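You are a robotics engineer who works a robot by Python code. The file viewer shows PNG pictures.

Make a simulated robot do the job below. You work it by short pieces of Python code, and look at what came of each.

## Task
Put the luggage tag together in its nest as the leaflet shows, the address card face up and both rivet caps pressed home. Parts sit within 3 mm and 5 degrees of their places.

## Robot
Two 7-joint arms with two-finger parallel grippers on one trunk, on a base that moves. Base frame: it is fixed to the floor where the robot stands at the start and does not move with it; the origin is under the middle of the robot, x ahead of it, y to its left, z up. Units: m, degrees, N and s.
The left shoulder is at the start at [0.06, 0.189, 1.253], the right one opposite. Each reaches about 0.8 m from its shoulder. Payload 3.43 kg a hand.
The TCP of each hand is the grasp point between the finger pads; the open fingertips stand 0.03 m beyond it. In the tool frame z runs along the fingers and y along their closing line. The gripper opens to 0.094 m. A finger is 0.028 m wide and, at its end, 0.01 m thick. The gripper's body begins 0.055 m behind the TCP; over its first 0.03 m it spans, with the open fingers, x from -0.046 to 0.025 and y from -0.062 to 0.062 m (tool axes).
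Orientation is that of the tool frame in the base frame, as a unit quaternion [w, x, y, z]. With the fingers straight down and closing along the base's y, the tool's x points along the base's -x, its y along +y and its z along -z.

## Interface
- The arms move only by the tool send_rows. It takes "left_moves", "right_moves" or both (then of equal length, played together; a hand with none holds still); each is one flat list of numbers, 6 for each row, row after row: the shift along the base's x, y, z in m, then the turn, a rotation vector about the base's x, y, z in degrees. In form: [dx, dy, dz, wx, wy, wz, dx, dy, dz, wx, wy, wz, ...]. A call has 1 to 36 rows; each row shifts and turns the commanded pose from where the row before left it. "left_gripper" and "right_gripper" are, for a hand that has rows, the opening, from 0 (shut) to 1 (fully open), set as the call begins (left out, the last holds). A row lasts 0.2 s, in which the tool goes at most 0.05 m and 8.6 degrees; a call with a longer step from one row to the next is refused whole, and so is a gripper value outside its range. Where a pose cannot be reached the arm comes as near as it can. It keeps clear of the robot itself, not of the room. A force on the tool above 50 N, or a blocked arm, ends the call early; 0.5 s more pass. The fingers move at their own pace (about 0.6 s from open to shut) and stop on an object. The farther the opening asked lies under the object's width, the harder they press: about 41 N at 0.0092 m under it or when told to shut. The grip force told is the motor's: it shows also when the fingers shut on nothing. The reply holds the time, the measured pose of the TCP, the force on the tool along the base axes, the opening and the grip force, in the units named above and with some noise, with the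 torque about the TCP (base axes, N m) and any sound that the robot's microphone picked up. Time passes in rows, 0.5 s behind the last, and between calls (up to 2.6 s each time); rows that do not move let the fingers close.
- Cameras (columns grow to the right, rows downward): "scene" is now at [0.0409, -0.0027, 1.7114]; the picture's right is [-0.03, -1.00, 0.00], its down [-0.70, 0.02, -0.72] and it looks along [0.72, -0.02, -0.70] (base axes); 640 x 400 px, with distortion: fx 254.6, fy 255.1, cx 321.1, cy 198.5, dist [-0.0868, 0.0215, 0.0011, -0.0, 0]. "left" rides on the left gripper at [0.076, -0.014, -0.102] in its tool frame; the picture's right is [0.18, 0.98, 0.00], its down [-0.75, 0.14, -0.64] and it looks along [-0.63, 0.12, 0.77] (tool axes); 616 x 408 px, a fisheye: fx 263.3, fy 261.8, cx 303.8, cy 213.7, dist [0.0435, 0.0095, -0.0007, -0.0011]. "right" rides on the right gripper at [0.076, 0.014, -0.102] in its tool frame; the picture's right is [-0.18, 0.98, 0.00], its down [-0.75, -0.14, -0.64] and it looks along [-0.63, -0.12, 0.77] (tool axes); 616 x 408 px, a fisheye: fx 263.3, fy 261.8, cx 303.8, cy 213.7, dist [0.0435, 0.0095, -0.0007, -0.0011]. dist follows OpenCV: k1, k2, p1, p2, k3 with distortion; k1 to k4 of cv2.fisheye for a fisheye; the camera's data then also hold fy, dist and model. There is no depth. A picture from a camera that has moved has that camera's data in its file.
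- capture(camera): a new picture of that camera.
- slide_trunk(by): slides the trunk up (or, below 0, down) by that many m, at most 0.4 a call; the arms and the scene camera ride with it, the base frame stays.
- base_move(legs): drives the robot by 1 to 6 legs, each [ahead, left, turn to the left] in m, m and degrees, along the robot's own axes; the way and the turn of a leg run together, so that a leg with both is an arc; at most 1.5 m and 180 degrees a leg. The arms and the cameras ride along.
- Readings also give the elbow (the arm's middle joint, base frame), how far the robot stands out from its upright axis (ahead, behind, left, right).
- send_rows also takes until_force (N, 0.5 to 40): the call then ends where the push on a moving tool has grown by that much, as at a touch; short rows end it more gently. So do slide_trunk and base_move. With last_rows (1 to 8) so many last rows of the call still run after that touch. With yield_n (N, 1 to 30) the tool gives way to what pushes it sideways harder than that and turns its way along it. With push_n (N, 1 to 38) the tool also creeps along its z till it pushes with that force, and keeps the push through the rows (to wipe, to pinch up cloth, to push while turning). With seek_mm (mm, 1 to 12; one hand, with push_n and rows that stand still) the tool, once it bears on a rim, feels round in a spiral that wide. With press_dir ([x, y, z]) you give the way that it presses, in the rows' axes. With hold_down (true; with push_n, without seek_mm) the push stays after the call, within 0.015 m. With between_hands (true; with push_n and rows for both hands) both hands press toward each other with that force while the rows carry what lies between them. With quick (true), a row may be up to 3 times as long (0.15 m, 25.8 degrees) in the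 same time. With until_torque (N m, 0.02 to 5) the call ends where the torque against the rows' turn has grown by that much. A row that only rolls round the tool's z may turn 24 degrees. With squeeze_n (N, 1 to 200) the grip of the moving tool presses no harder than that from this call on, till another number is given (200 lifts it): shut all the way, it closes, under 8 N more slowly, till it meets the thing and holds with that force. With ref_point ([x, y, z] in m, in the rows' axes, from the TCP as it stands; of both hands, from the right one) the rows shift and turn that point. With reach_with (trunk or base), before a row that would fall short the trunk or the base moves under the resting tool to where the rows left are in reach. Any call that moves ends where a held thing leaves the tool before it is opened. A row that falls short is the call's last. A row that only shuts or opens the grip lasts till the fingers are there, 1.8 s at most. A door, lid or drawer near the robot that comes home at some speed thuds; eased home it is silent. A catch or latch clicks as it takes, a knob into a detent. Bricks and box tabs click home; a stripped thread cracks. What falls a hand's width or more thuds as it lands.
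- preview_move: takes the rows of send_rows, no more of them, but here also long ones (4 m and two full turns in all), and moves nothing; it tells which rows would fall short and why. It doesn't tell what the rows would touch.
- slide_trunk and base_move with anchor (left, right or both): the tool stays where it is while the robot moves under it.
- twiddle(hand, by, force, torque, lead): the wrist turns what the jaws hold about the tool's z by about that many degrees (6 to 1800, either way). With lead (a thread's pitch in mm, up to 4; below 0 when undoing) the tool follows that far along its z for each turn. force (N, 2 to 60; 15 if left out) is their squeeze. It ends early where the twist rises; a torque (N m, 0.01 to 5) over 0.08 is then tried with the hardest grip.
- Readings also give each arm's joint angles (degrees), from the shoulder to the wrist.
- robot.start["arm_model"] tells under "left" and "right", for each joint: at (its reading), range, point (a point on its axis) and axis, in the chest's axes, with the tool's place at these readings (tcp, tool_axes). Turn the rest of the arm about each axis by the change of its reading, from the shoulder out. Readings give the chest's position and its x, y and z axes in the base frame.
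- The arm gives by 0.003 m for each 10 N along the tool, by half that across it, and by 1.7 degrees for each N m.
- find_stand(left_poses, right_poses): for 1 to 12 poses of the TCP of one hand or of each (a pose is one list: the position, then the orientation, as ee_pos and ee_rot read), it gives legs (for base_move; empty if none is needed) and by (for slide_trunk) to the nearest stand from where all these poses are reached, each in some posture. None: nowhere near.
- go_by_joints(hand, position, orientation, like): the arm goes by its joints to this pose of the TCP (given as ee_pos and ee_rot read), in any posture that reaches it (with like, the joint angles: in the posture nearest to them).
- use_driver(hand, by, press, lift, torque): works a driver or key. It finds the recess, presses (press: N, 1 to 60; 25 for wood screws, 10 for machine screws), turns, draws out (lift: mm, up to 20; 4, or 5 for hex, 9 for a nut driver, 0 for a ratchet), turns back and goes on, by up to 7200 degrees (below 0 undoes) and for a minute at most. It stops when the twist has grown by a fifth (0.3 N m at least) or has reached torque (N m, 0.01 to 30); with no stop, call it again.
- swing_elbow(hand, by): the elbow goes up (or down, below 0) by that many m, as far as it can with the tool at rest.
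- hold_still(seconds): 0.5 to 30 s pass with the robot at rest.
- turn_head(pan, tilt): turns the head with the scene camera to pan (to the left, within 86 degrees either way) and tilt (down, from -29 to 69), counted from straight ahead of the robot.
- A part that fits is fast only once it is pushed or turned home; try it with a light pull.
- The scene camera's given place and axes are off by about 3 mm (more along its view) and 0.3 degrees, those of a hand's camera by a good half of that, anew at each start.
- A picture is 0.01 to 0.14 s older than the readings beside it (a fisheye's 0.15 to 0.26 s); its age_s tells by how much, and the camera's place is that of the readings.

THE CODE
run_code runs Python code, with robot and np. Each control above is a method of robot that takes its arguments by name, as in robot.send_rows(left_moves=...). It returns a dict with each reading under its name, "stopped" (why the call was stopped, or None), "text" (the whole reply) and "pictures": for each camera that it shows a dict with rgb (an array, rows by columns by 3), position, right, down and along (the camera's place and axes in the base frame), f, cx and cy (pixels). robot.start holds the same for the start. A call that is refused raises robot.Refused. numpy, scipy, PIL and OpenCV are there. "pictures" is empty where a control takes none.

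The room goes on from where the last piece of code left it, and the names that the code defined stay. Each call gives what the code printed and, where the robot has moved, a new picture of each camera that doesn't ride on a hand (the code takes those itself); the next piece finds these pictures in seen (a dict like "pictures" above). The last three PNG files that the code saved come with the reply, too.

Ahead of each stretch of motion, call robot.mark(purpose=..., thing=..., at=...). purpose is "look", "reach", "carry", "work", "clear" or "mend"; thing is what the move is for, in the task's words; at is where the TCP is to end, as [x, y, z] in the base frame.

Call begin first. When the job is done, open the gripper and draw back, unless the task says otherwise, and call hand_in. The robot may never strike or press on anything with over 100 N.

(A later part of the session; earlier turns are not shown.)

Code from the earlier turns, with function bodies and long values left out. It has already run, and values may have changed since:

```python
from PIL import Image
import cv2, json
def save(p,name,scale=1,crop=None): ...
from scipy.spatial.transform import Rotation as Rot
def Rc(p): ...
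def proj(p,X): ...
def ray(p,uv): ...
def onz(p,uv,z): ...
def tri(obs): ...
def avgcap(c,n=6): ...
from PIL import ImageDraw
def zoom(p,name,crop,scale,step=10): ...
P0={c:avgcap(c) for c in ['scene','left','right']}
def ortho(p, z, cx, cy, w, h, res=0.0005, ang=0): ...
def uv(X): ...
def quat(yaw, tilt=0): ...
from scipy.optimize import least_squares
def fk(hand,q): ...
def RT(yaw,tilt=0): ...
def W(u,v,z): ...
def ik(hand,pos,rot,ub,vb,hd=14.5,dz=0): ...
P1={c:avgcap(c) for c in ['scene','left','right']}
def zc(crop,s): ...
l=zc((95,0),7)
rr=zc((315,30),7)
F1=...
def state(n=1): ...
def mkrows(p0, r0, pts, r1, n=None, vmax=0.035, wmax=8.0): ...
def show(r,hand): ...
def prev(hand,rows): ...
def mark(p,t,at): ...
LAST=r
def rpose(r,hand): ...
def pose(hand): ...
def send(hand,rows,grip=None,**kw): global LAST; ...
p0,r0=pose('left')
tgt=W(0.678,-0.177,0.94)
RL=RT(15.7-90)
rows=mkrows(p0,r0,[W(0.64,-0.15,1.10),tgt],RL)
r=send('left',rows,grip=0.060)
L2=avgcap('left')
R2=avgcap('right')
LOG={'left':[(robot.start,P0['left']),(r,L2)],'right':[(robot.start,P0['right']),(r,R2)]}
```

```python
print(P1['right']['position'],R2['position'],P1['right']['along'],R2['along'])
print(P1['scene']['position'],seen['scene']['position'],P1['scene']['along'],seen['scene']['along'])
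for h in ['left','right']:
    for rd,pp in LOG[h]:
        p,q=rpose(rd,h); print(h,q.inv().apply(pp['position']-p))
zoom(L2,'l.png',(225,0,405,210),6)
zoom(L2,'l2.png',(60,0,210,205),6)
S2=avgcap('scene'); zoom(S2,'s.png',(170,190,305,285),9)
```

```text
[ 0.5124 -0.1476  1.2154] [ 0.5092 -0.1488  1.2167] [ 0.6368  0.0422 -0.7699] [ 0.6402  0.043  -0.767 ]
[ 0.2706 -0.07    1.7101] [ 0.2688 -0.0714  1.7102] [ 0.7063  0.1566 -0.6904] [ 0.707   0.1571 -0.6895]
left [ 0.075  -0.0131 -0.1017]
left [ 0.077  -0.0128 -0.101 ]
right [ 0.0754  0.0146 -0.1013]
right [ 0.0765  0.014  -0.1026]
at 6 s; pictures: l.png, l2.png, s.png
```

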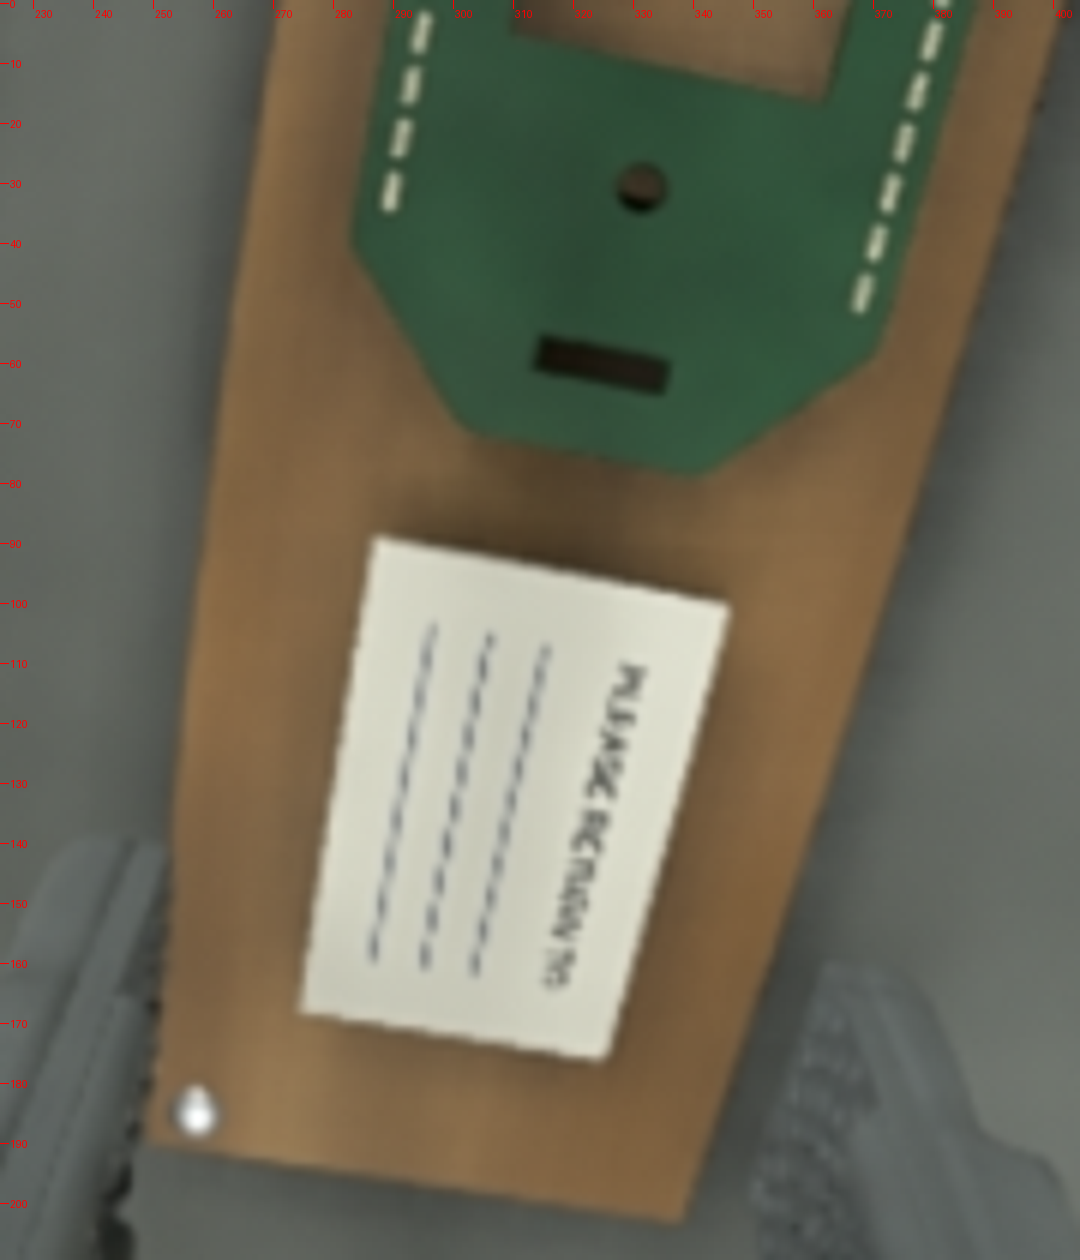

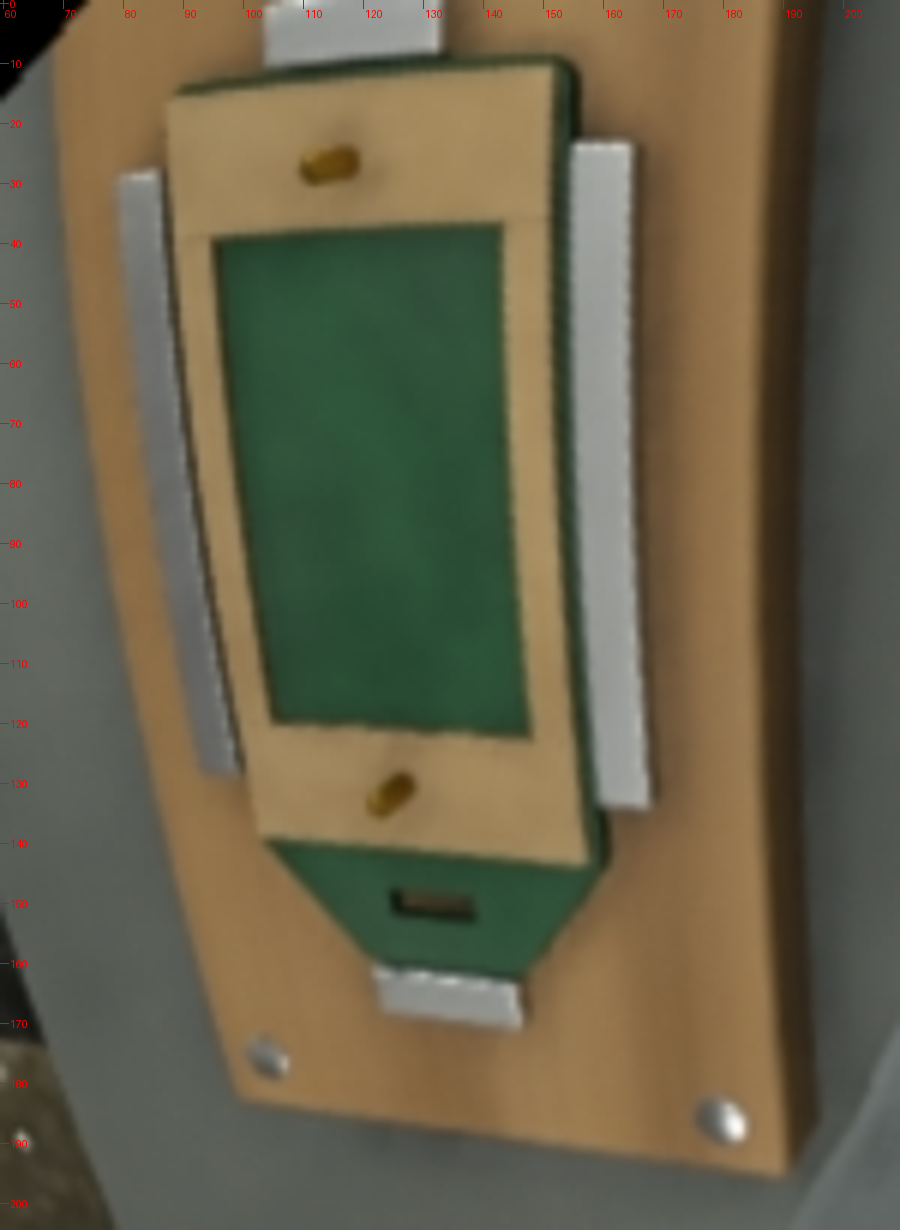

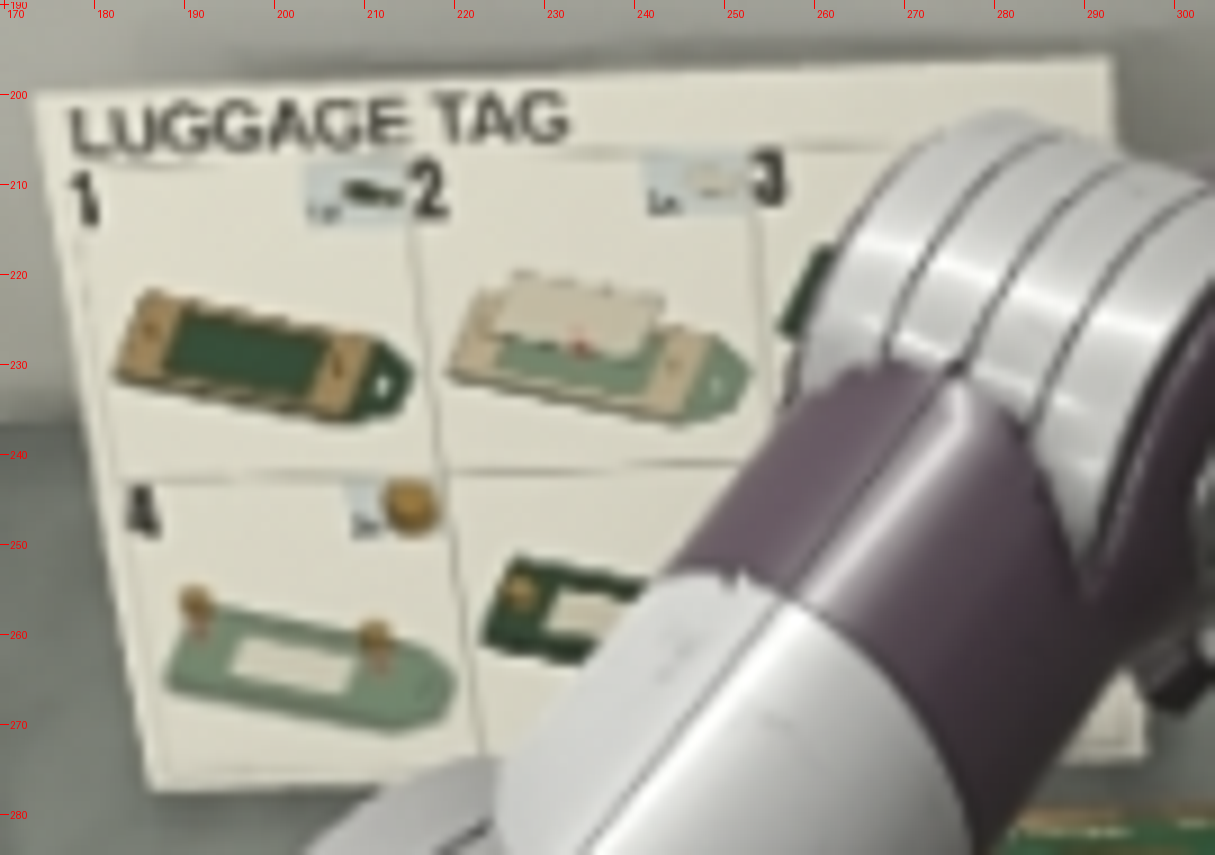

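```python
from scipy.ndimage import map_coordinates, gaussian_filter1d
def samp(p,xy):
    im=p['rgb'].astype(float)
    return np.stack([map_coordinates(im[...,c],[xy[...,1],xy[...,0]],order=3,mode='nearest') for c in range(3)],-1)
def edgepts(p,pts,nrm,w=2.5):
    o=np.arange(-w-1,w+1.01,0.1); xy=pts[:,None,:]+o[None,:,None]*nrm[:,None,:]
    v=samp(p,xy); g=np.linalg.norm(gaussian_filter1d(v,6,axis=1,order=1,mode='nearest'),axis=2)
    g[:,:10]=0;g[:,-10:]=0
    i=g.argmax(1); return pts+o[i][:,None]*nrm,g.max(1)*10
def fitline(p,a,b,t0=0.12,t1=0.88,w=2.0,n=30):
    ra,rb=ray(p,a),ray(p,b); t=np.linspace(t0,t1,n)[:,None]
    pts=proj(p,p['position']+ra*(1-t)+rb*t); d=np.gradient(pts,axis=0); d/=np.linalg.norm(d,axis=1)[:,None]
    e,g=edgepts(p,pts,np.stack([-d[:,1],d[:,0]],1),w)
    Rr=np.array([ray(p,q) for q in e]); wt=np.ones(n)
    for it in range(6):
        nn=np.linalg.svd(Rr*wt[:,None])[2][-1]; res=Rr@nn*263; wt=1/np.sqrt(1+(res/0.25)**2)
    return nn
def poly(p,cs,rng={}):
    m=len(cs); ls=[fitline(p,cs[i],cs[(i+1)%m],*rng.get(i,(0.12,0.88))) for i in range(m)]; out=[]
    for i in range(m):
        v=np.cross(ls[i-1],ls[i]); v*=np.sign(v@ray(p,cs[i])); out.append(proj(p,p['position']+v)[0])
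    return out
a2=zc((225,0),6); b2=zc((60,0),6)
OBS={'L1':{},'R1':{},'L2':{}}; VW={'L1':P1['left'],'R1':P1['right'],'L2':L2}
for k,(a,b,c) in F1.items(): OBS['L1'][k]=a; OBS['R1'][k]=b
C4=['NR','NL','FL','FR']
def addpoly(v,pre,cs,rng={}):
    o=poly(VW[v],cs,rng); print(v,pre,np.round(np.array(o)-np.array(cs),1).tolist())
    for k,q in zip(C4,o): OBS[v][pre+k]=q
addpoly('L1','pk',[OBS['L1']['pk'+k] for k in C4]);addpoly('R1','pk',[OBS['R1']['pk'+k] for k in C4])
addpoly('L2','pk',[b2(273,722),b2(212,240),b2(504,222),b2(533,738)])
addpoly('L1','card',[l(268,792),l(510,803),l(524,970),l(291,954)])
addpoly('L2','card',[a2(299,1012),a2(375,535),a2(731,605),a2(606,1061)])
addpoly('L1','fr',[l(245,131),l(696,112),l(688,385),l(255,385)])
addpoly('R1','fr',[rr(369,221),rr(863,176),rr(867,440),rr(399,495)])
addpoly('L2','fr',[b2(260,838),b2(168,99),b2(554,66),b2(590,864)])
OBS['L2'].update({'scrNR':b2(267,1059),'scrFR':b2(722,1120),'nestFR':b2(787,1176),'bscrR':a2(196,1111),'brdFR':a2(683,1223),'postR':b2(382,801),'postL':b2(315,168),'holeR':a2(642,187),'capF':(472,245)})
OBS['L1'].update({'holeR':l(685,903),'capF':(132.8,215.3)})
def adj(p,d):
    q=dict(p); R0=Rc(p); Rn=R0@Rot.from_rotvec(np.radians(d[3:])).as_matrix()
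    u_,_,vt=np.linalg.svd(Rn);Rn=u_@vt
    q['position']=p['position']+R0@d[:3]/1000; q['right'],q['down'],q['along']=Rn.T; return q
def BA(verbose=True):
    names=sorted({k for v in OBS for k in OBS[v] if sum(k in OBS[w] for w in OBS)>=2}); vs=list(OBS)
    X0=np.array([tri([(VW[v],OBS[v][k]) for v in vs if k in OBS[v]])[0] for k in names])
    def un(x): return {'L':x[:6],'R':x[6:12]},x[12:12+6*len(vs)].reshape(-1,6),X0+x[12+6*len(vs):].reshape(-1,3)/1000
    def f(x):
        M,D,X=un(x); res=[np.r_[m[:3]/1.7,m[3:]/0.17] for m in M.values()]
        for i,v in enumerate(vs):
            q=adj(VW[v],M[v[0]]+D[i]); ks=[k for k in OBS[v] if k in names]
            sg=np.array([0.15 if k[:2] in('pk','ca') and k[:3]!='cap' else 0.4 for k in ks])[:,None]
            res.append(((proj(q,X[[names.index(k) for k in ks]])-np.array([OBS[v][k] for k in ks]))/sg).ravel())
            res.append(np.r_[D[i,:3]/1.0,D[i,3:]/0.12])
        for grp in [['pk'+k for k in C4]+['fr'+k for k in C4],['card'+k for k in C4],['scr'+k for k in C4],['bscrR','bscrL']]:
            z=X[[names.index(k) for k in grp],2]; res.append((z-z.mean())/0.0001)
        return np.concatenate(res)
    s=least_squares(f,np.zeros(12+6*len(vs)+3*len(names)),loss='soft_l1'); M,D,X=un(s.x)
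    PT=dict(zip(names,X)); VA={v:adj(VW[v],M[v[0]]+D[i]) for i,v in enumerate(vs)}
    if verbose:
        print(M);print(dict(zip(vs,np.round(D,2))))
        for k in names: print(k,uv(PT[k]),[np.round(proj(VA[v],PT[k])[0]-OBS[v][k],1).tolist() for v in vs if k in OBS[v]])
    return PT,VA,M
PT,VA,M=BA()
def rect(c):
    c=np.array(c); lat=(c[1]-c[0]+c[2]-c[3])/2; dep=(c[3]-c[0]+c[2]-c[1])/2
    return dict(c=uv(c.mean(0)),L=round(np.linalg.norm(lat)*1000,2),Wd=round(np.linalg.norm(dep)*1000,2),a=round(np.degrees(np.arctan2(lat[1],lat[0]))-90,2),b=round(np.degrees(np.arctan2(dep[1],dep[0])),2))
for pre in ['pk','card','fr']: print(pre,rect([PT[pre+k] for k in C4]))
```

```text
L1 pk [[0.1, -0.2], [0.0, -0.0], [-0.0, 0.2], [-0.2, 0.3]]
R1 pk [[-0.2, 0.2], [0.0, 0.0], [0.1, 0.3], [0.0, 0.2]]
L2 pk [[-0.3, 0.2], [-0.3, -0.4], [-0.3, -0.1], [-0.0, 0.4]]
L1 card [[-0.0, 0.1], [-0.3, 0.0], [0.0, -0.2], [0.1, -0.2]]
L2 card [[0.1, -0.1], [-0.1, 0.4], [0.0, 0.3], [-0.1, 0.1]]
L1 fr [[0.1, -1.6], [0.8, -1.4], [1.8, 1.9], [0.2, 1.9]]
R1 fr [[-0.5, -1.7], [1.7, -1.9], [1.3, 1.5], [0.1, 1.4]]
L2 fr [[0.4, -0.1], [-0.4, -0.0], [-0.4, -0.0], [-0.5, 0.5]]
{'L': array([-0.4942,  0.0287,  0.1304, -0.089 ,  0.0777, -0.0663]), 'R': array([ 3.4167,  0.8856,  0.5837, -0.0616, -0.1085,  0.0722])}
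{'L1': array([ 0.01,  0.12, -0.9 , -0.02,  0.05,  0.02]), 'R1': array([ 0.62,  0.28,  0.19, -0.03, -0.05,  0.03]), 'L2': array([-0.17, -0.11,  1.02, -0.02, -0.01, -0.06])}
brdFL [0.7143 0.0022 0.8575] [[-0.1, 0.2], [0.0, -0.3]]
brdFR [ 0.7194 -0.2361  0.8578] [[-0.1, 0.3], [-0.1, 0.0], [-0.1, -0.1]]
bscrL [ 0.6413 -0.0065  0.8582] [[0.1, -0.0], [-0.1, 0.1]]
bscrR [ 0.6463 -0.2307  0.8582] [[0.2, 0.4], [-0.1, 0.1], [-0.2, -0.0]]
capF [ 0.8835 -0.2524  0.8672] [[0.1, -0.0], [-0.0, 0.0]]
cardFL [ 0.6979 -0.1436  0.8664] [[-0.1, 0.0], [0.0, -0.0]]
cardFR [ 0.6992 -0.206   0.8665] [[0.0, -0.0], [-0.4, -0.1], [0.0, -0.1]]
cardNL [ 0.6575 -0.1445  0.8664] [[0.0, 0.1], [-0.0, 0.0]]
cardNR [ 0.6587 -0.2068  0.8664] [[0.0, -0.1], [0.1, 0.5], [-0.0, 0.0]]
covNL [ 0.6475 -0.0144  0.8666] [[-0.1, 0.2], [0.0, -0.3]]
frFL [ 0.5646 -0.101   0.8722] [[-2.1, -1.2], [-0.8, -0.8], [0.8, -0.5]]
frFR [ 0.5672 -0.1974  0.8722] [[0.1, -0.7], [0.0, -0.5], [1.5, 0.0]]
frNL [ 0.5095 -0.1019  0.8722] [[-0.5, 0.3], [-0.9, 0.4], [-2.3, -0.6]]
frNR [ 0.5115 -0.1989  0.8722] [[-0.0, 0.3], [-0.1, 0.4], [-2.1, -0.0]]
holeL [ 0.6749 -0.0249  0.8677] [[-0.0, 0.1], [0.0, -0.1]]
holeR [ 0.6766 -0.1011  0.8694] [[0.3, 0.4], [-0.1, 0.1]]
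nestFL [ 0.5859 -0.0652  0.8664] [[0.0, -0.1], [-0.0, 0.1]]
nestFR [ 0.5894 -0.2478  0.8665] [[0.3, -0.1], [0.0, -0.1], [0.0, 0.2]]
pkFL [ 0.5584 -0.1182  0.8722] [[0.0, -0.0], [0.1, 0.1], [-0.0, 0.0]]
pkFR [ 0.5597 -0.1807  0.8722] [[0.0, 0.0], [0.1, -0.0], [-0.0, 0.1]]
pkNL [ 0.5177 -0.1192  0.8722] [[-0.0, -0.1], [-0.0, -0.0], [0.1, -0.0]]
pkNR [ 0.519  -0.1815  0.8722] [[-0.1, -0.0], [0.1, -0.1], [0.1, -0.0]]
postL [ 0.5384 -0.1113  0.8789] [[0.1, 0.2], [-0.1, -0.0], [-0.1, -0.0]]
postR [ 0.5398 -0.1884  0.8781] [[0.6, -0.1], [0.1, 0.0], [-0.0, 0.2]]
scrFL [ 0.5763 -0.075   0.8672] [[-0.2, -0.1], [0.2, 0.1]]
scrFR [ 0.58   -0.2388  0.8672] [[0.1, 0.2], [0.0, 0.1], [-0.2, 0.1]]
scrNL [ 0.4976 -0.0765  0.8672] [[0.1, -0.3], [-0.1, 0.3]]
scrNR [ 0.5007 -0.2403  0.8672] [[0.1, -0.3], [-0.1, 0.0], [0.3, -0.1]]
pk {'c': array([ 0.5387, -0.1499,  0.8722]), 'L': np.float64(62.45), 'Wd': np.float64(40.67), 'a': np.float64(15.69), 'b': np.float64(15.73)}
card {'c': array([ 0.6783, -0.1752,  0.8664]), 'L': np.float64(62.37), 'Wd': np.float64(40.42), 'a': np.float64(15.65), 'b': np.float64(15.62)}
fr {'c': array([ 0.5382, -0.1498,  0.8722]), 'L': np.float64(96.76), 'Wd': np.float64(55.45), 'a': np.float64(15.88), 'b': np.float64(15.71)}
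at 6 s; pictures: none, as the robot has not moved
```

```python
for v,cs in [('L1',[l(245,131),l(696,112),l(688,385),l(255,385)]),('R1',[rr(369,221),rr(863,176),rr(867,440),rr(399,495)])]:
    for k,q in zip(C4,cs): OBS[v]['fr'+k]=q
PT,VA,M=BA(False);print(M)
for pre in ['pk','card','fr']: print(pre,rect([PT[pre+k] for k in C4]))
def orth(Rm):
    u_,_,vt=np.linalg.svd(Rm);return u_@vt
TC={'left':(np.array([0.076,-0.014,-0.102]),orth(np.array([[0.1835,-0.7537,-0.6311],[0.983,0.141,0.1175],[0.0003,-0.6419,0.7668]]))),
    'right':(np.array([0.076,0.014,-0.102]),orth(np.array([[-0.1835,-0.7537,-0.6311],[0.983,-0.141,-0.1175],[-0.0003,-0.6419,0.7668]])))}
def toolcam(p,hand):
    q=dict(p); q['position']=TC[hand][0]; q['right'],q['down'],q['along']=TC[hand][1].T; return q
def over(p,name,crop,scale,lines=[],pts=[],gain=None):
    a=p['rgb'][crop[1]:crop[3],crop[0]:crop[2]].astype(float)
    if gain: a=(a-gain[0])*255/(gain[1]-gain[0])
    im=Image.fromarray(np.clip(a,0,255).astype(np.uint8)); im=im.resize((im.width*scale,im.height*scale),Image.BICUBIC); d=ImageDraw.Draw(im)
    f=lambda X:[tuple(q) for q in (proj(p,X)-np.array(crop[:2])+.5)*scale]
    for ln in lines:
        ln=np.array(ln); d.line(f(np.concatenate([np.linspace(ln[i],ln[i+1],8) for i in range(len(ln)-1)])),fill='red')
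    for x,y in (f(pts) if len(pts) else []): d.ellipse([x-2,y-2,x+2,y+2],outline='cyan')
    if name: im.save(name)
    return im
def fing(o): return [[[0.014,s*o/2,0],[0.014,s*o/2,0.03],[-0.014,s*o/2,0.03],[-0.014,s*o/2,0]] for s in (1,-1)]
def fpts(o): return [[x,s*o/2,0.03] for s in (1,-1) for x in (-0.01,-0.005,0,0.005,0.01)]
over(toolcam(P0['left'],'left'),'l1.png',(170,120,440,250),5,fing(0.0938),fpts(0.0938),(30,160))
over(toolcam(L2,'left'),'l2.png',(200,120,420,250),6,fing(0.06),fpts(0.06),(40,140))
over(toolcam(P0['right'],'right'),'r1.png',(170,120,440,250),5,fing(0.0938),fpts(0.0938),(20,130))
```

```text
{'L': array([-0.6926, -0.0308,  0.1571, -0.1189,  0.1117, -0.0365]), 'R': array([ 2.9237,  1.0796,  0.6181, -0.041 , -0.0738,  0.0972])}
pk {'c': array([ 0.5388, -0.15  ,  0.872 ]), 'L': np.float64(62.45), 'Wd': np.float64(40.65), 'a': np.float64(15.68), 'b': np.float64(15.72)}
card {'c': array([ 0.6784, -0.1753,  0.8664]), 'L': np.float64(62.38), 'Wd': np.float64(40.43), 'a': np.float64(15.66), 'b': np.float64(15.61)}
fr {'c': array([ 0.5388, -0.1501,  0.872 ]), 'L': np.float64(96.29), 'Wd': np.float64(52.34), 'a': np.float64(15.69), 'b': np.float64(15.74)}
at 6 s; pictures: l1.png, l2.png, r1.png
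```

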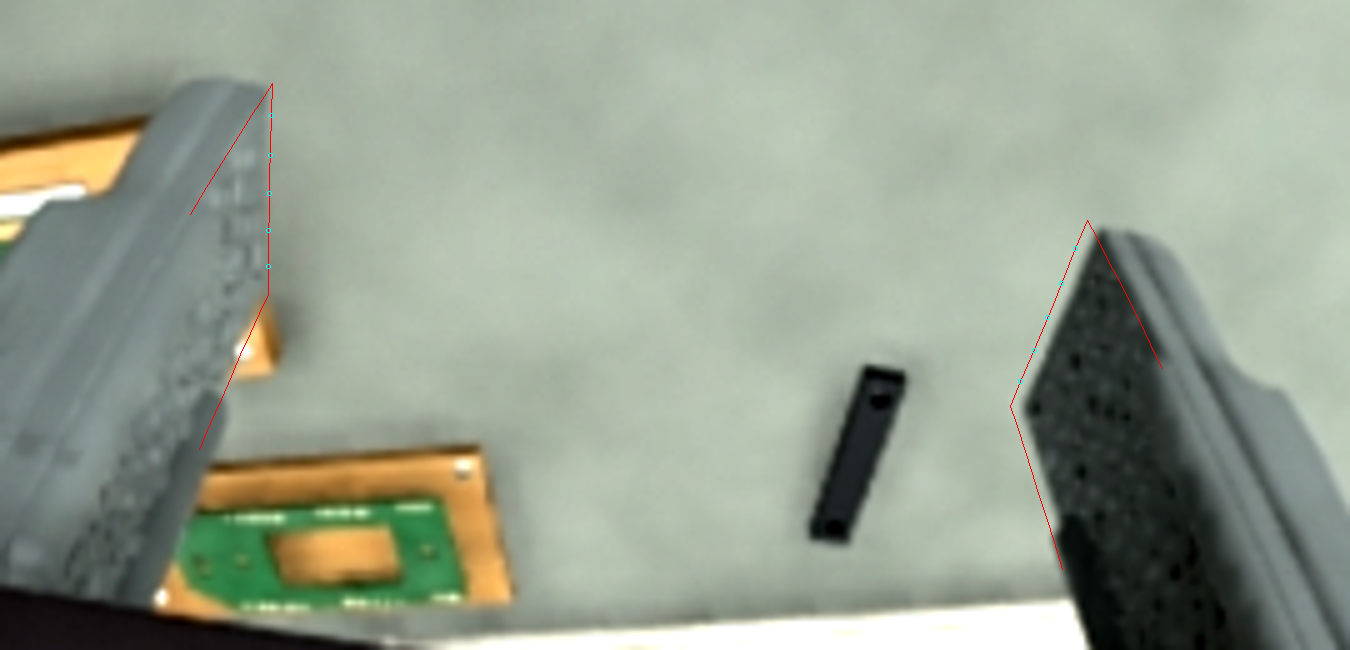

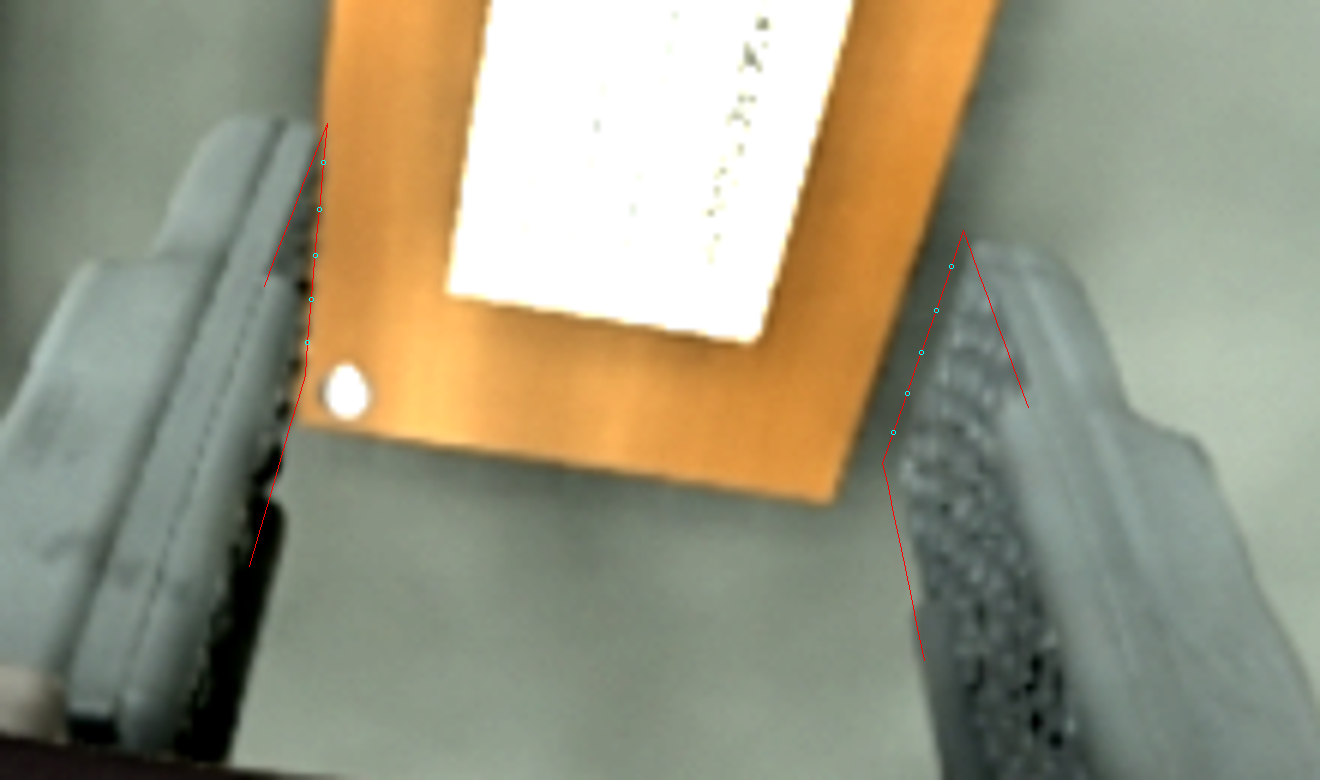

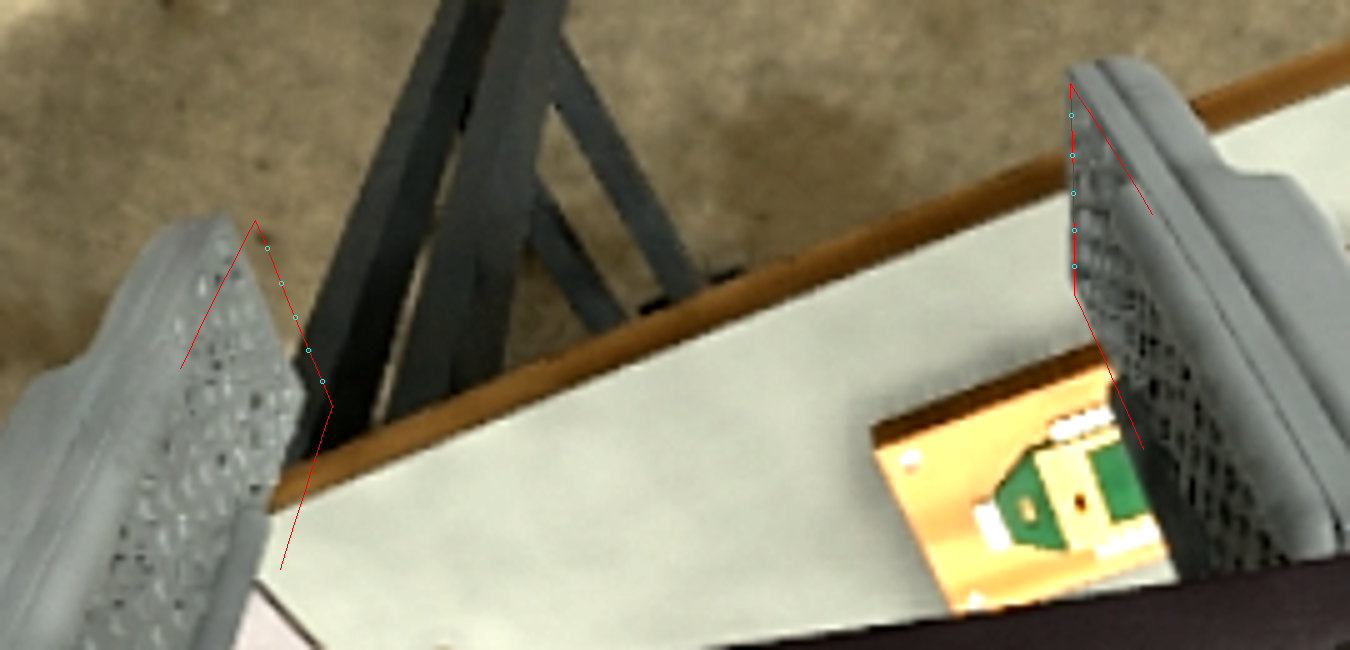

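```python
f5=zc((170,120),5); f6=zc((200,120),6)
FO={'L':[(0.0938,-1,1,f5(270,86)),(0.0938,-1,-1,f5(268,294)),(0.0938,1,1,f5(1100,229)),(0.0938,1,-1,f5(1023,408)),(0.06,-1,1,f6(323,125)),(0.06,1,1,f6(978,242)),(0.06,1,-1,f6(899,468))],
    'R':[(0.0938,-1,1,f5(224,211)),(0.0938,-1,-1,f5(305,396)),(0.0938,1,1,f5(1064,67)),(0.0938,1,-1,f5(1070,282))]}
HN={'L':'left','R':'right'}
GRP=[['pk'+k for k in C4]+['fr'+k for k in C4],['card'+k for k in C4],['scr'+k for k in C4],['bscrR','bscrL']]
def BA(verbose=True):
    names=sorted({k for v in OBS for k in OBS[v] if sum(k in OBS[w] for w in OBS)>=2}); vs=list(OBS)
    X0=np.array([tri([(VW[v],OBS[v][k]) for v in vs if k in OBS[v]])[0] for k in names])
    def un(x): return {'L':x[:6],'R':x[6:12]},x[14:14+6*len(vs)].reshape(-1,6),X0+x[14+6*len(vs):].reshape(-1,3)/1000
    def f(x):
        M,D,X=un(x); res=[np.r_[m[:3]/1.7,m[3:]/0.17] for m in M.values()]+[x[12:14]/1.0]
        for h in 'LR':
            q=adj(toolcam(L2,HN[h]),M[h])
            res.append(((proj(q,[[sx*(0.014+x[13]/1000),sy*(o/2+x[12]/1000),0.03] for o,sy,sx,_ in FO[h]])-np.array([t[3] for t in FO[h]]))/0.6).ravel())
        for i,v in enumerate(vs):
            q=adj(VW[v],M[v[0]]+D[i]); ks=[k for k in OBS[v] if k in names]
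            sg=np.array([0.15 if k[:2] in('pk','ca','wn') and k[:3]!='cap' else 0.4 for k in ks])[:,None]
            res.append(((proj(q,X[[names.index(k) for k in ks]])-np.array([OBS[v][k] for k in ks]))/sg).ravel())
            res.append(np.r_[D[i,:3]/1.0,D[i,3:]/0.12])
        for grp in GRP:
            z=X[[names.index(k) for k in grp if k in names],2]; res.append((z-z.mean())/0.0001)
        return np.concatenate(res)
    s=least_squares(f,np.zeros(14+6*len(vs)+3*len(names)),loss='soft_l1'); M,D,X=un(s.x)
    PT=dict(zip(names,X)); VA={v:adj(VW[v],M[v[0]]+D[i]) for i,v in enumerate(vs)}
    print(M,s.x[12:14]);print({v:np.round(d,2).tolist() for v,d in zip(vs,D)})
    if verbose:
        for k in names: print(k,uv(PT[k]),[np.round(proj(VA[v],PT[k])[0]-OBS[v][k],1).tolist() for v in vs if k in OBS[v]])
    return PT,VA,M
PT,VA,M=BA(False)
for pre in ['pk','card','fr']: print(pre,rect([PT[pre+k] for k in C4]))
for k in ['brdFR','holeR','holeL','postL','postR','nestFR']: print(k,uv(PT[k]))
def toolpose(view,h):
    t=adj(toolcam(L2,HN[h]),M[h]); Rt=Rc(view)@Rc(t).T
    return view['position']-Rt@t['position'],Rot.from_matrix(Rt)
def ypr(q): return np.round((q*RT(0).inv()).as_euler('ZYX',degrees=True),2)
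p,q=toolpose(VA['L2'],'L'); print(uv(p),ypr(q),uv(p+q.apply([0,0,0.03])))
```

```text
{'L': array([-1.085 , -0.6643, -0.1538, -0.1118,  0.1558, -0.0932]), 'R': array([ 2.3474,  1.0856,  1.7536, -0.0318, -0.0339,  0.0325])} [ 1.0043 -0.1688]
{'L1': [0.02, 0.1, -0.39, -0.03, 0.03, 0.03], 'R1': [0.89, 0.16, -0.2, -0.0, -0.01, 0.05], 'L2': [-0.1, 0.11, 1.77, -0.04, 0.04, -0.06]}
pk {'c': array([ 0.5387, -0.1502,  0.8716]), 'L': np.float64(62.41), 'Wd': np.float64(40.62), 'a': np.float64(15.76), 'b': np.float64(15.81)}
card {'c': array([ 0.6782, -0.1753,  0.866 ]), 'L': np.float64(62.34), 'Wd': np.float64(40.4), 'a': np.float64(15.74), 'b': np.float64(15.69)}
fr {'c': array([ 0.5387, -0.1503,  0.8715]), 'L': np.float64(96.22), 'Wd': np.float64(52.31), 'a': np.float64(15.77), 'b': np.float64(15.82)}
brdFR [ 0.7194 -0.2361  0.8573]
holeR [ 0.6763 -0.1012  0.8691]
holeL [ 0.6747 -0.025   0.8674]
postL [ 0.5383 -0.1116  0.8783]
postR [ 0.5398 -0.1887  0.8775]
nestFR [ 0.5895 -0.248   0.8659]
[ 0.6767 -0.1783  0.9405] [-74.28  -0.15  -0.2 ] [ 0.6766 -0.1783  0.9105]
at 6 s; pictures: none, as the robot has not moved
```

```python
def rel(d,w=(0,0,0),n=None,vmax=0.02):
    return mkrows(np.zeros(3),Rot.identity(),[W(*d)],Rot.from_rotvec(np.radians(w)),n,vmax)
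r=send('left',rel((0.0015,0.003,-0.0475)))
L3=avgcap('left'); save(L3,'l.png',2)
VW['L3']=L3; OBS['L3']={}
g=adj(L3,M['L'])
print([np.round(proj(g,PT['card'+k])[0],1) for k in C4])
over(g,'l2.png',(30,0,430,260),3,[[PT[pre+k] for k in C4+['NR']] for pre in ['card','pk']],[PT[k] for k in PT])
```

```text
left t 7.4 uvz [ 0.6773 -0.1743  0.8944] ypr [-74.31   0.07  -0.48] F [0.3, 0.1, 0.4] T [-0.03, 0.03, 0.0] open 0.06 grip 0.0 stopped None
    left joints allow a turn about the tool's z of: [110.0, -230.0]
[array([266.8, 208. ]), array([279.7, 115.4]), array([355.6, 129.5]), array([328., 217.])]
at 7 s; pictures: scene, l.png, l2.png
```

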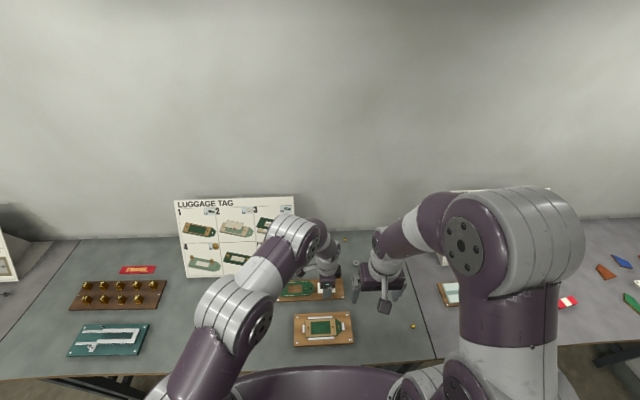

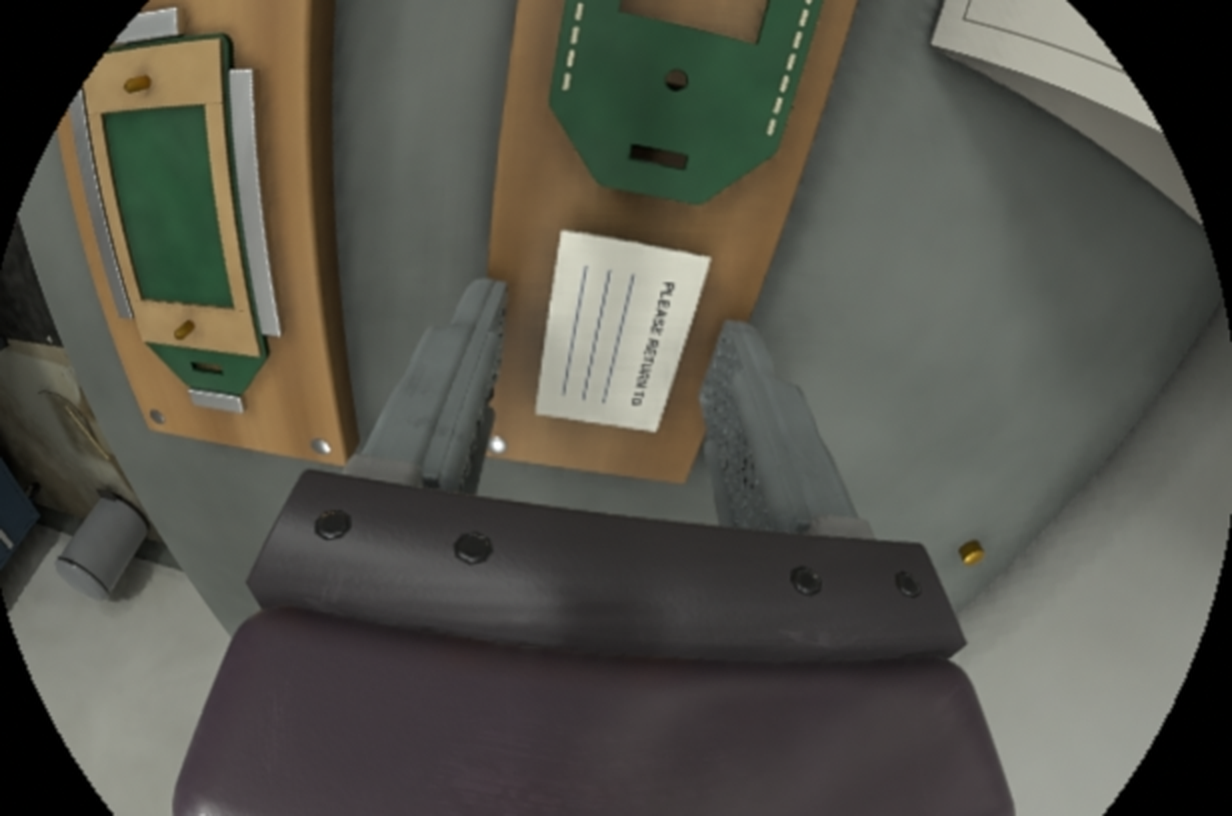

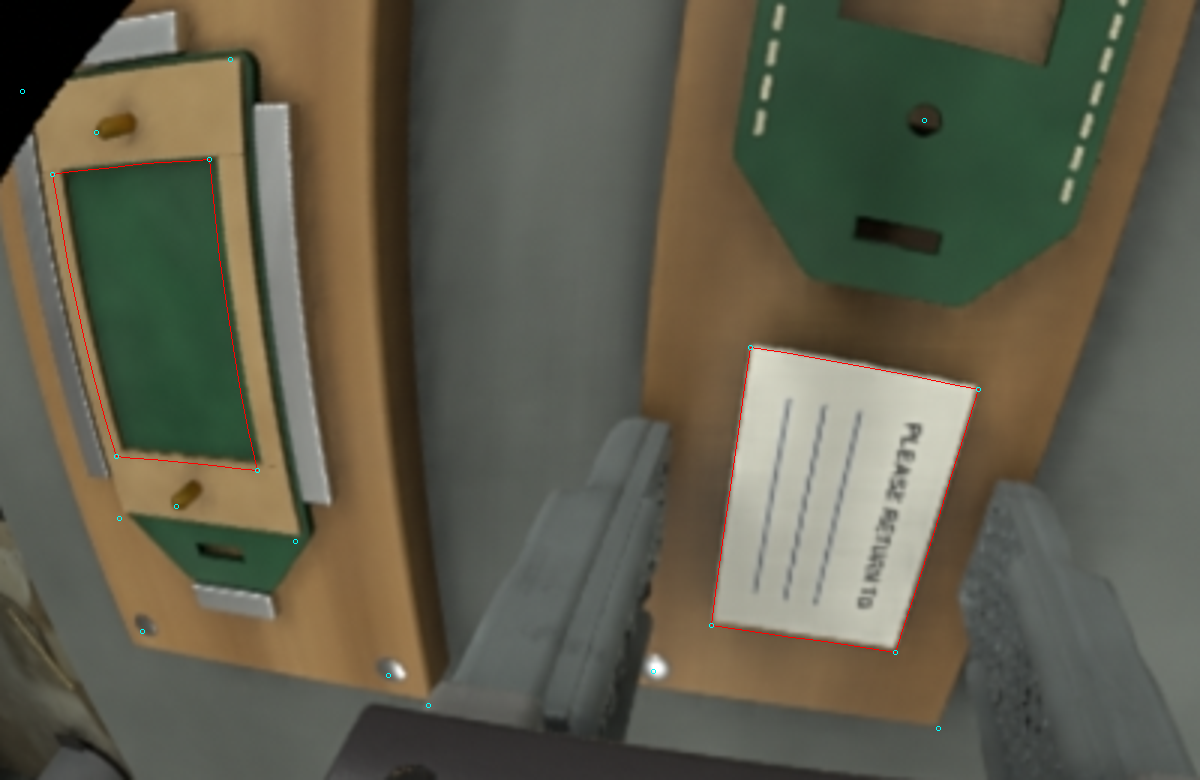

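```python
c3=zc((30,0),3)
addpoly('L3','card',[c3(714,622),c3(752,345),c3(977,386),c3(895,647)])
addpoly('L3','pk',[c3(123,449),c3(64,171),c3(217,157),c3(260,462)])
OBS['L3'].update({'scrNR':c3(146,625),'scrFR':c3(391,669),'bscrR':c3(655,666),'brdFR':c3(937,725),'holeR':c3(924,120),'frFL':c3(239,58),'frFR':c3(298,534),'frNR':c3(127,512),'postR':c3(180,501),'postL':c3(106,128),'capF':(486,276)})
PT,VA,M=BA(True)
for pre in ['pk','card','fr']: print(pre,rect([PT[pre+k] for k in C4]))
for v in ['L2','L3']:
    p,q=toolpose(VA[v],'L'); print(uv(p),ypr(q),uv(p+q.apply([0,0,0.03])))
print([q.inv().apply(PT['card'+k]-p) for k in C4])
```

```text
L3 card [[-0.4, -0.3], [-0.0, -0.1], [0.1, 0.5], [-0.2, 0.4]]
L3 pk [[-0.4, 0.5], [-1.0, -0.4], [0.1, -0.3], [0.7, 0.8]]
{'L': array([-0.8496, -0.6435, -0.3203, -0.1159,  0.082 , -0.1307]), 'R': array([ 2.397 ,  1.0668,  1.6814, -0.0395, -0.0529,  0.0315])} [ 1.0374 -0.1553]
{'L1': [0.28, -0.2, -0.21, -0.06, 0.06, 0.07], 'R1': [0.52, -0.06, -0.15, 0.0, -0.03, 0.05], 'L2': [0.06, -0.13, 2.69, -0.04, 0.03, -0.01], 'L3': [0.17, 0.85, -0.4, 0.02, -0.01, -0.14]}
brdFL [0.7144 0.0021 0.8563] [[-0.1, 0.2], [0.0, -0.2]]
brdFR [ 0.7196 -0.2365  0.8565] [[-0.1, 0.2], [-0.0, -0.0], [-0.1, -0.1], [0.0, -0.0]]
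bscrL [ 0.6414 -0.0065  0.8568] [[0.1, -0.1], [-0.1, 0.1]]
bscrR [ 0.6465 -0.2312  0.8568] [[0.2, 0.4], [-0.1, 0.1], [-0.2, -0.1], [-0.0, 0.1]]
capF [ 0.8953 -0.2604  0.8566] [[0.3, 0.6], [-0.0, -0.3], [-0.2, 0.3]]
cardFL [ 0.6979 -0.144   0.8653] [[-0.2, -0.0], [0.0, -0.0], [0.0, -0.0]]
cardFR [ 0.6992 -0.2064  0.8653] [[0.0, -0.1], [-0.3, -0.1], [0.0, -0.0], [0.0, -0.0]]
cardNL [ 0.6575 -0.1448  0.8653] [[-0.0, 0.0], [-0.0, 0.0], [0.0, -0.0]]
cardNR [ 0.6589 -0.2072  0.8652] [[0.0, -0.1], [0.1, 0.6], [0.0, 0.2], [-0.1, -0.1]]
covNL [ 0.6475 -0.0145  0.8653] [[-0.1, 0.2], [0.0, -0.2]]
frFL [ 0.5638 -0.1017  0.8705] [[-0.5, 0.1], [0.2, 0.2], [-0.1, 0.0], [-0.0, -0.1]]
frFR [ 0.5656 -0.198   0.8706] [[0.3, 0.1], [0.0, -0.3], [-0.2, -0.2], [0.3, 0.3]]
frNL [ 0.5113 -0.1029  0.8705] [[-0.3, 0.3], [0.3, -0.0], [-0.2, 0.0]]
frNR [ 0.5137 -0.1993  0.8705] [[0.2, 0.3], [-0.2, 0.4], [-0.0, -0.0], [-0.7, 0.1]]
holeL [ 0.675  -0.025   0.8664] [[-0.0, 0.1], [0.0, -0.1]]
holeR [ 0.6765 -0.1015  0.868 ] [[0.2, 0.2], [-0.2, 0.0], [0.1, 0.0]]
nestFL [ 0.5859 -0.0655  0.865 ] [[0.0, -0.1], [-0.0, 0.2]]
nestFR [ 0.5895 -0.2484  0.865 ] [[0.3, -0.1], [0.1, -0.1], [0.0, 0.2]]
pkFL [ 0.5583 -0.1187  0.8705] [[0.0, -0.0], [-0.0, 0.1], [0.0, 0.0], [-0.0, -0.0]]
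pkFR [ 0.5596 -0.1812  0.8705] [[0.1, 0.0], [0.1, -0.1], [0.0, 0.0], [0.0, 0.1]]
pkNL [ 0.5176 -0.1196  0.8706] [[-0.0, -0.1], [-0.1, -0.0], [0.1, -0.1], [-0.0, 0.0]]
pkNR [ 0.5189 -0.1821  0.8706] [[-0.1, -0.0], [0.0, -0.1], [0.1, -0.0], [0.0, -0.0]]
postL [ 0.5383 -0.1117  0.8772] [[0.2, 0.2], [-0.2, -0.0], [-0.0, -0.2], [-0.1, 0.1]]
postR [ 0.5397 -0.189   0.8768] [[0.6, -0.1], [0.1, 0.0], [-0.2, 0.3], [0.1, -0.0]]
scrFL [ 0.5763 -0.0753  0.8657] [[-0.1, -0.1], [0.1, 0.1]]
scrFR [ 0.5801 -0.2393  0.8657] [[0.2, 0.2], [0.1, 0.0], [-0.1, 0.1], [-0.1, 0.2]]
scrNL [ 0.4974 -0.0768  0.8657] [[0.1, -0.3], [-0.1, 0.3]]
scrNR [ 0.5006 -0.241   0.8657] [[0.1, -0.3], [-0.1, -0.1], [0.2, -0.1], [0.1, -0.0]]
pk {'c': array([ 0.5386, -0.1504,  0.8706]), 'L': np.float64(62.54), 'Wd': np.float64(40.73), 'a': np.float64(15.7), 'b': np.float64(15.78)}
card {'c': array([ 0.6784, -0.1756,  0.8653]), 'L': np.float64(62.41), 'Wd': np.float64(40.36), 'a': np.float64(15.71), 'b': np.float64(15.7)}
fr {'c': array([ 0.5386, -0.1505,  0.8705]), 'L': np.float64(96.34), 'Wd': np.float64(52.26), 'a': np.float64(15.73), 'b': np.float64(15.85)}
[ 0.6769 -0.1786  0.9396] [-74.33  -0.15  -0.17] [ 0.6768 -0.1787  0.9096]
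[ 0.6772 -0.1752  0.8961] [-74.3   -0.04  -0.34] [ 0.677  -0.1753  0.8661]
[array([-0.0316, -0.0188,  0.031 ]), array([ 0.0308, -0.0188,  0.0309]), array([0.0308, 0.0215, 0.0307]), array([-0.0316,  0.0215,  0.0307])]
at 7 s; pictures: none, as the robot has not moved
```

```python
L3b=avgcap('left')
print(L3b['position'],L3['position'],L3b['along'],L3['along'],L3b['age_s'])
print(np.array(poly(L3b,[OBS['L3']['card'+k] for k in C4]))-np.array([OBS['L3']['card'+k] for k in C4]))
print(np.array(poly(L3b,[OBS['L3']['pk'+k] for k in C4]))-np.array([OBS['L3']['pk'+k] for k in C4]))
for rd in [LOG['left'][1][0],r]:
    a,b,_=fk('left',rd['left_joint angles']); print(rd['left_joint angles'],a,rd['chest position'],rd['chest axes'],rd['left_ee_pos'],rd['right_ee_pos'],rd['trunk travel left (down, up)'])
c=robot.capture(camera='left');print(c['text'],c['taken'])
```

```text
[0.6657 0.0698 0.9973] [0.6657 0.0698 0.9973] [ 0.2799 -0.5777 -0.7667] [ 0.2799 -0.5777 -0.7667] 0.197
[[-0.005  -0.0029]
 [-0.0346 -0.0352]
 [-0.0529  0.0001]
 [ 0.0352  0.0063]]
[[-0.025  -0.0441]
 [ 0.019   0.02  ]
 [ 0.0051 -0.0165]
 [ 0.0378  0.0224]]
[-30.3, 54.7, 16.9, 77.2, 0.4, 31.2, -58.9] [ 0.4474 -0.0444 -0.3057] [0.2454, -0.0755, 1.252] [[0.9684, 0.2495, -0.0015], [-0.2495, 0.9684, 0.0007], [0.0016, -0.0003, 1.0]] [0.6981, -0.0035, 0.9428] [0.5866, -0.1431, 1.1139] [-0.825, 0.165]
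[-29.9, 61.7, 17.7, 72.6, 0.5, 28.2, -59.4] [ 0.4479 -0.0408 -0.3534] [0.2455, -0.0756, 1.252] [[0.9684, 0.2495, -0.0016], [-0.2495, 0.9684, 0.0007], [0.0017, -0.0003, 1.0]] [0.6994, 0.0008, 0.8944] [0.5866, -0.1432, 1.1139] [-0.825, 0.165]
taken
at 7 s; pictures: none, as the robot has not moved
```

```python
print([robot.capture(camera='left')['pictures']['left']['age_s'] for i in range(5)])
r=robot.hold_still(seconds=0.5); LAST=r; show(r,'left'); print(r['left_joint angles'])
L3b=avgcap('left')
print(L3b['position'],L3['position'],L3b['along'],L3['along'],L3b['age_s'])
print(np.array(poly(L3b,[OBS['L3']['card'+k] for k in C4]))-np.array([OBS['L3']['card'+k] for k in C4]))
print(np.array(poly(L3b,[OBS['L3']['pk'+k] for k in C4]))-np.array([OBS['L3']['pk'+k] for k in C4]))
p,q=rpose(r,'left'); print(q.inv().apply(L3b['position']-p))
```

```text
[0.197, 0.197, 0.197, 0.197, 0.197]
left t 7.9 uvz [ 0.6773 -0.1742  0.8946] ypr [-74.47  -0.14  -0.18] F [0.5, 0.8, -0.1] T [0.02, 0.0, 0.03] open 0.06 grip 0.2 stopped None
[-29.9, 61.6, 17.7, 72.7, 0.4, 28.1, -59.4]
[0.6655 0.0698 0.9975] [0.6657 0.0698 0.9973] [ 0.2808 -0.5779 -0.7663] [ 0.2799 -0.5777 -0.7667] 0.205
[[-0.4534  2.0155]
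 [-0.4033  1.9878]
 [ 0.5789  2.0721]
 [ 0.2175  2.1144]]
[[-1.5087  1.9002]
 [-1.7706  1.4973]
 [-1.8712  1.45  ]
 [-1.6099  1.8965]]
[ 0.0752 -0.0145 -0.103 ]
at 8 s; pictures: scene
```

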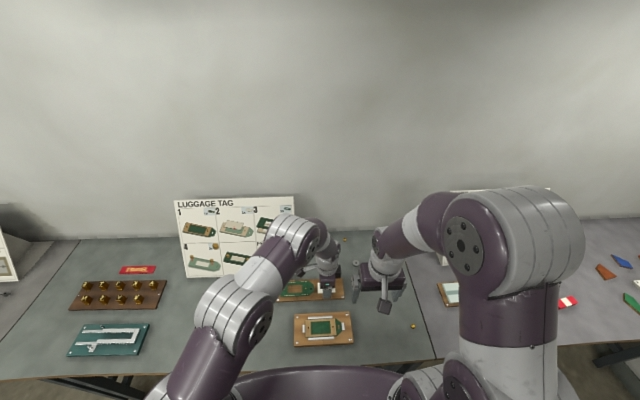

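```python
def track(pa,pb,q,guess=None,h=6):
    a=cv2.cvtColor(pa['rgb'],cv2.COLOR_RGB2GRAY);b=cv2.cvtColor(pb['rgb'],cv2.COLOR_RGB2GRAY)
    g=np.array([guess if guess is not None else q],np.float32)
    o,st,e=cv2.calcOpticalFlowPyrLK(a,b,np.array([q],np.float32),g,winSize=(2*h+1,2*h+1),maxLevel=1,flags=cv2.OPTFLOW_USE_INITIAL_FLOW)
    return o[0].astype(float)
VW['L3b']=L3b; OBS['L3b']={k:track(L3,L3b,q) for k,q in OBS['L3'].items()}
for pre in ['card','pk']: addpoly('L3b',pre,[OBS['L3b'][pre+k] for k in C4])
del OBS['L3']
PT,VA,M=BA(False)
for pre in ['pk','card','fr']: print(pre,rect([PT[pre+k] for k in C4]))
for v in ['L2','L3b']:
    p,q=toolpose(VA[v],'L'); print(uv(p),ypr(q),uv(p+q.apply([0,0,0.03])))
print([q.inv().apply(PT['card'+k]-p) for k in C4], uv(PT['brdFR']))
zoom(L3b,'l.png',(220,70,400,250),6)
```

```text
L3b card [[-0.2, 0.2], [-0.0, -0.1], [0.1, -0.2], [0.2, 0.0]]
L3b pk [[0.0, -0.2], [0.0, 0.2], [-0.0, 0.1], [0.0, 0.2]]
{'L': array([-0.9415, -0.7483, -0.1979, -0.1453,  0.1092, -0.1264]), 'R': array([ 2.3477,  1.0324,  1.7235, -0.0547, -0.0353,  0.0477])} [ 1.0096 -0.1642]
{'L1': [-0.03, 0.06, -0.48, -0.06, 0.02, 0.05], 'R1': [1.15, 0.21, -0.2, -0.02, -0.01, 0.06], 'L2': [-0.07, 0.48, 1.58, -0.03, 0.0, -0.01], 'L3b': [-0.01, -0.37, 0.08, 0.01, 0.03, -0.09]}
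pk {'c': array([ 0.5388, -0.1501,  0.8723]), 'L': np.float64(62.29), 'Wd': np.float64(40.57), 'a': np.float64(15.69), 'b': np.float64(15.76)}
card {'c': array([ 0.6781, -0.1752,  0.867 ]), 'L': np.float64(62.18), 'Wd': np.float64(40.22), 'a': np.float64(15.68), 'b': np.float64(15.76)}
fr {'c': array([ 0.5388, -0.1502,  0.8723]), 'L': np.float64(95.97), 'Wd': np.float64(52.05), 'a': np.float64(15.72), 'b': np.float64(15.85)}
[ 0.6766 -0.1784  0.9408] [-74.34  -0.14  -0.2 ] [ 0.6765 -0.1785  0.9108]
[ 0.6769 -0.1747  0.8952] [-74.3   -0.07  -0.23] [ 0.6768 -0.1747  0.8652]
[array([-0.0316, -0.0188,  0.0283]), array([ 0.0306, -0.0188,  0.0282]), array([0.0306, 0.0214, 0.0281]), array([-0.0316,  0.0214,  0.0281])] [ 0.7189 -0.2359  0.8582]
at 8 s; pictures: l.png
```

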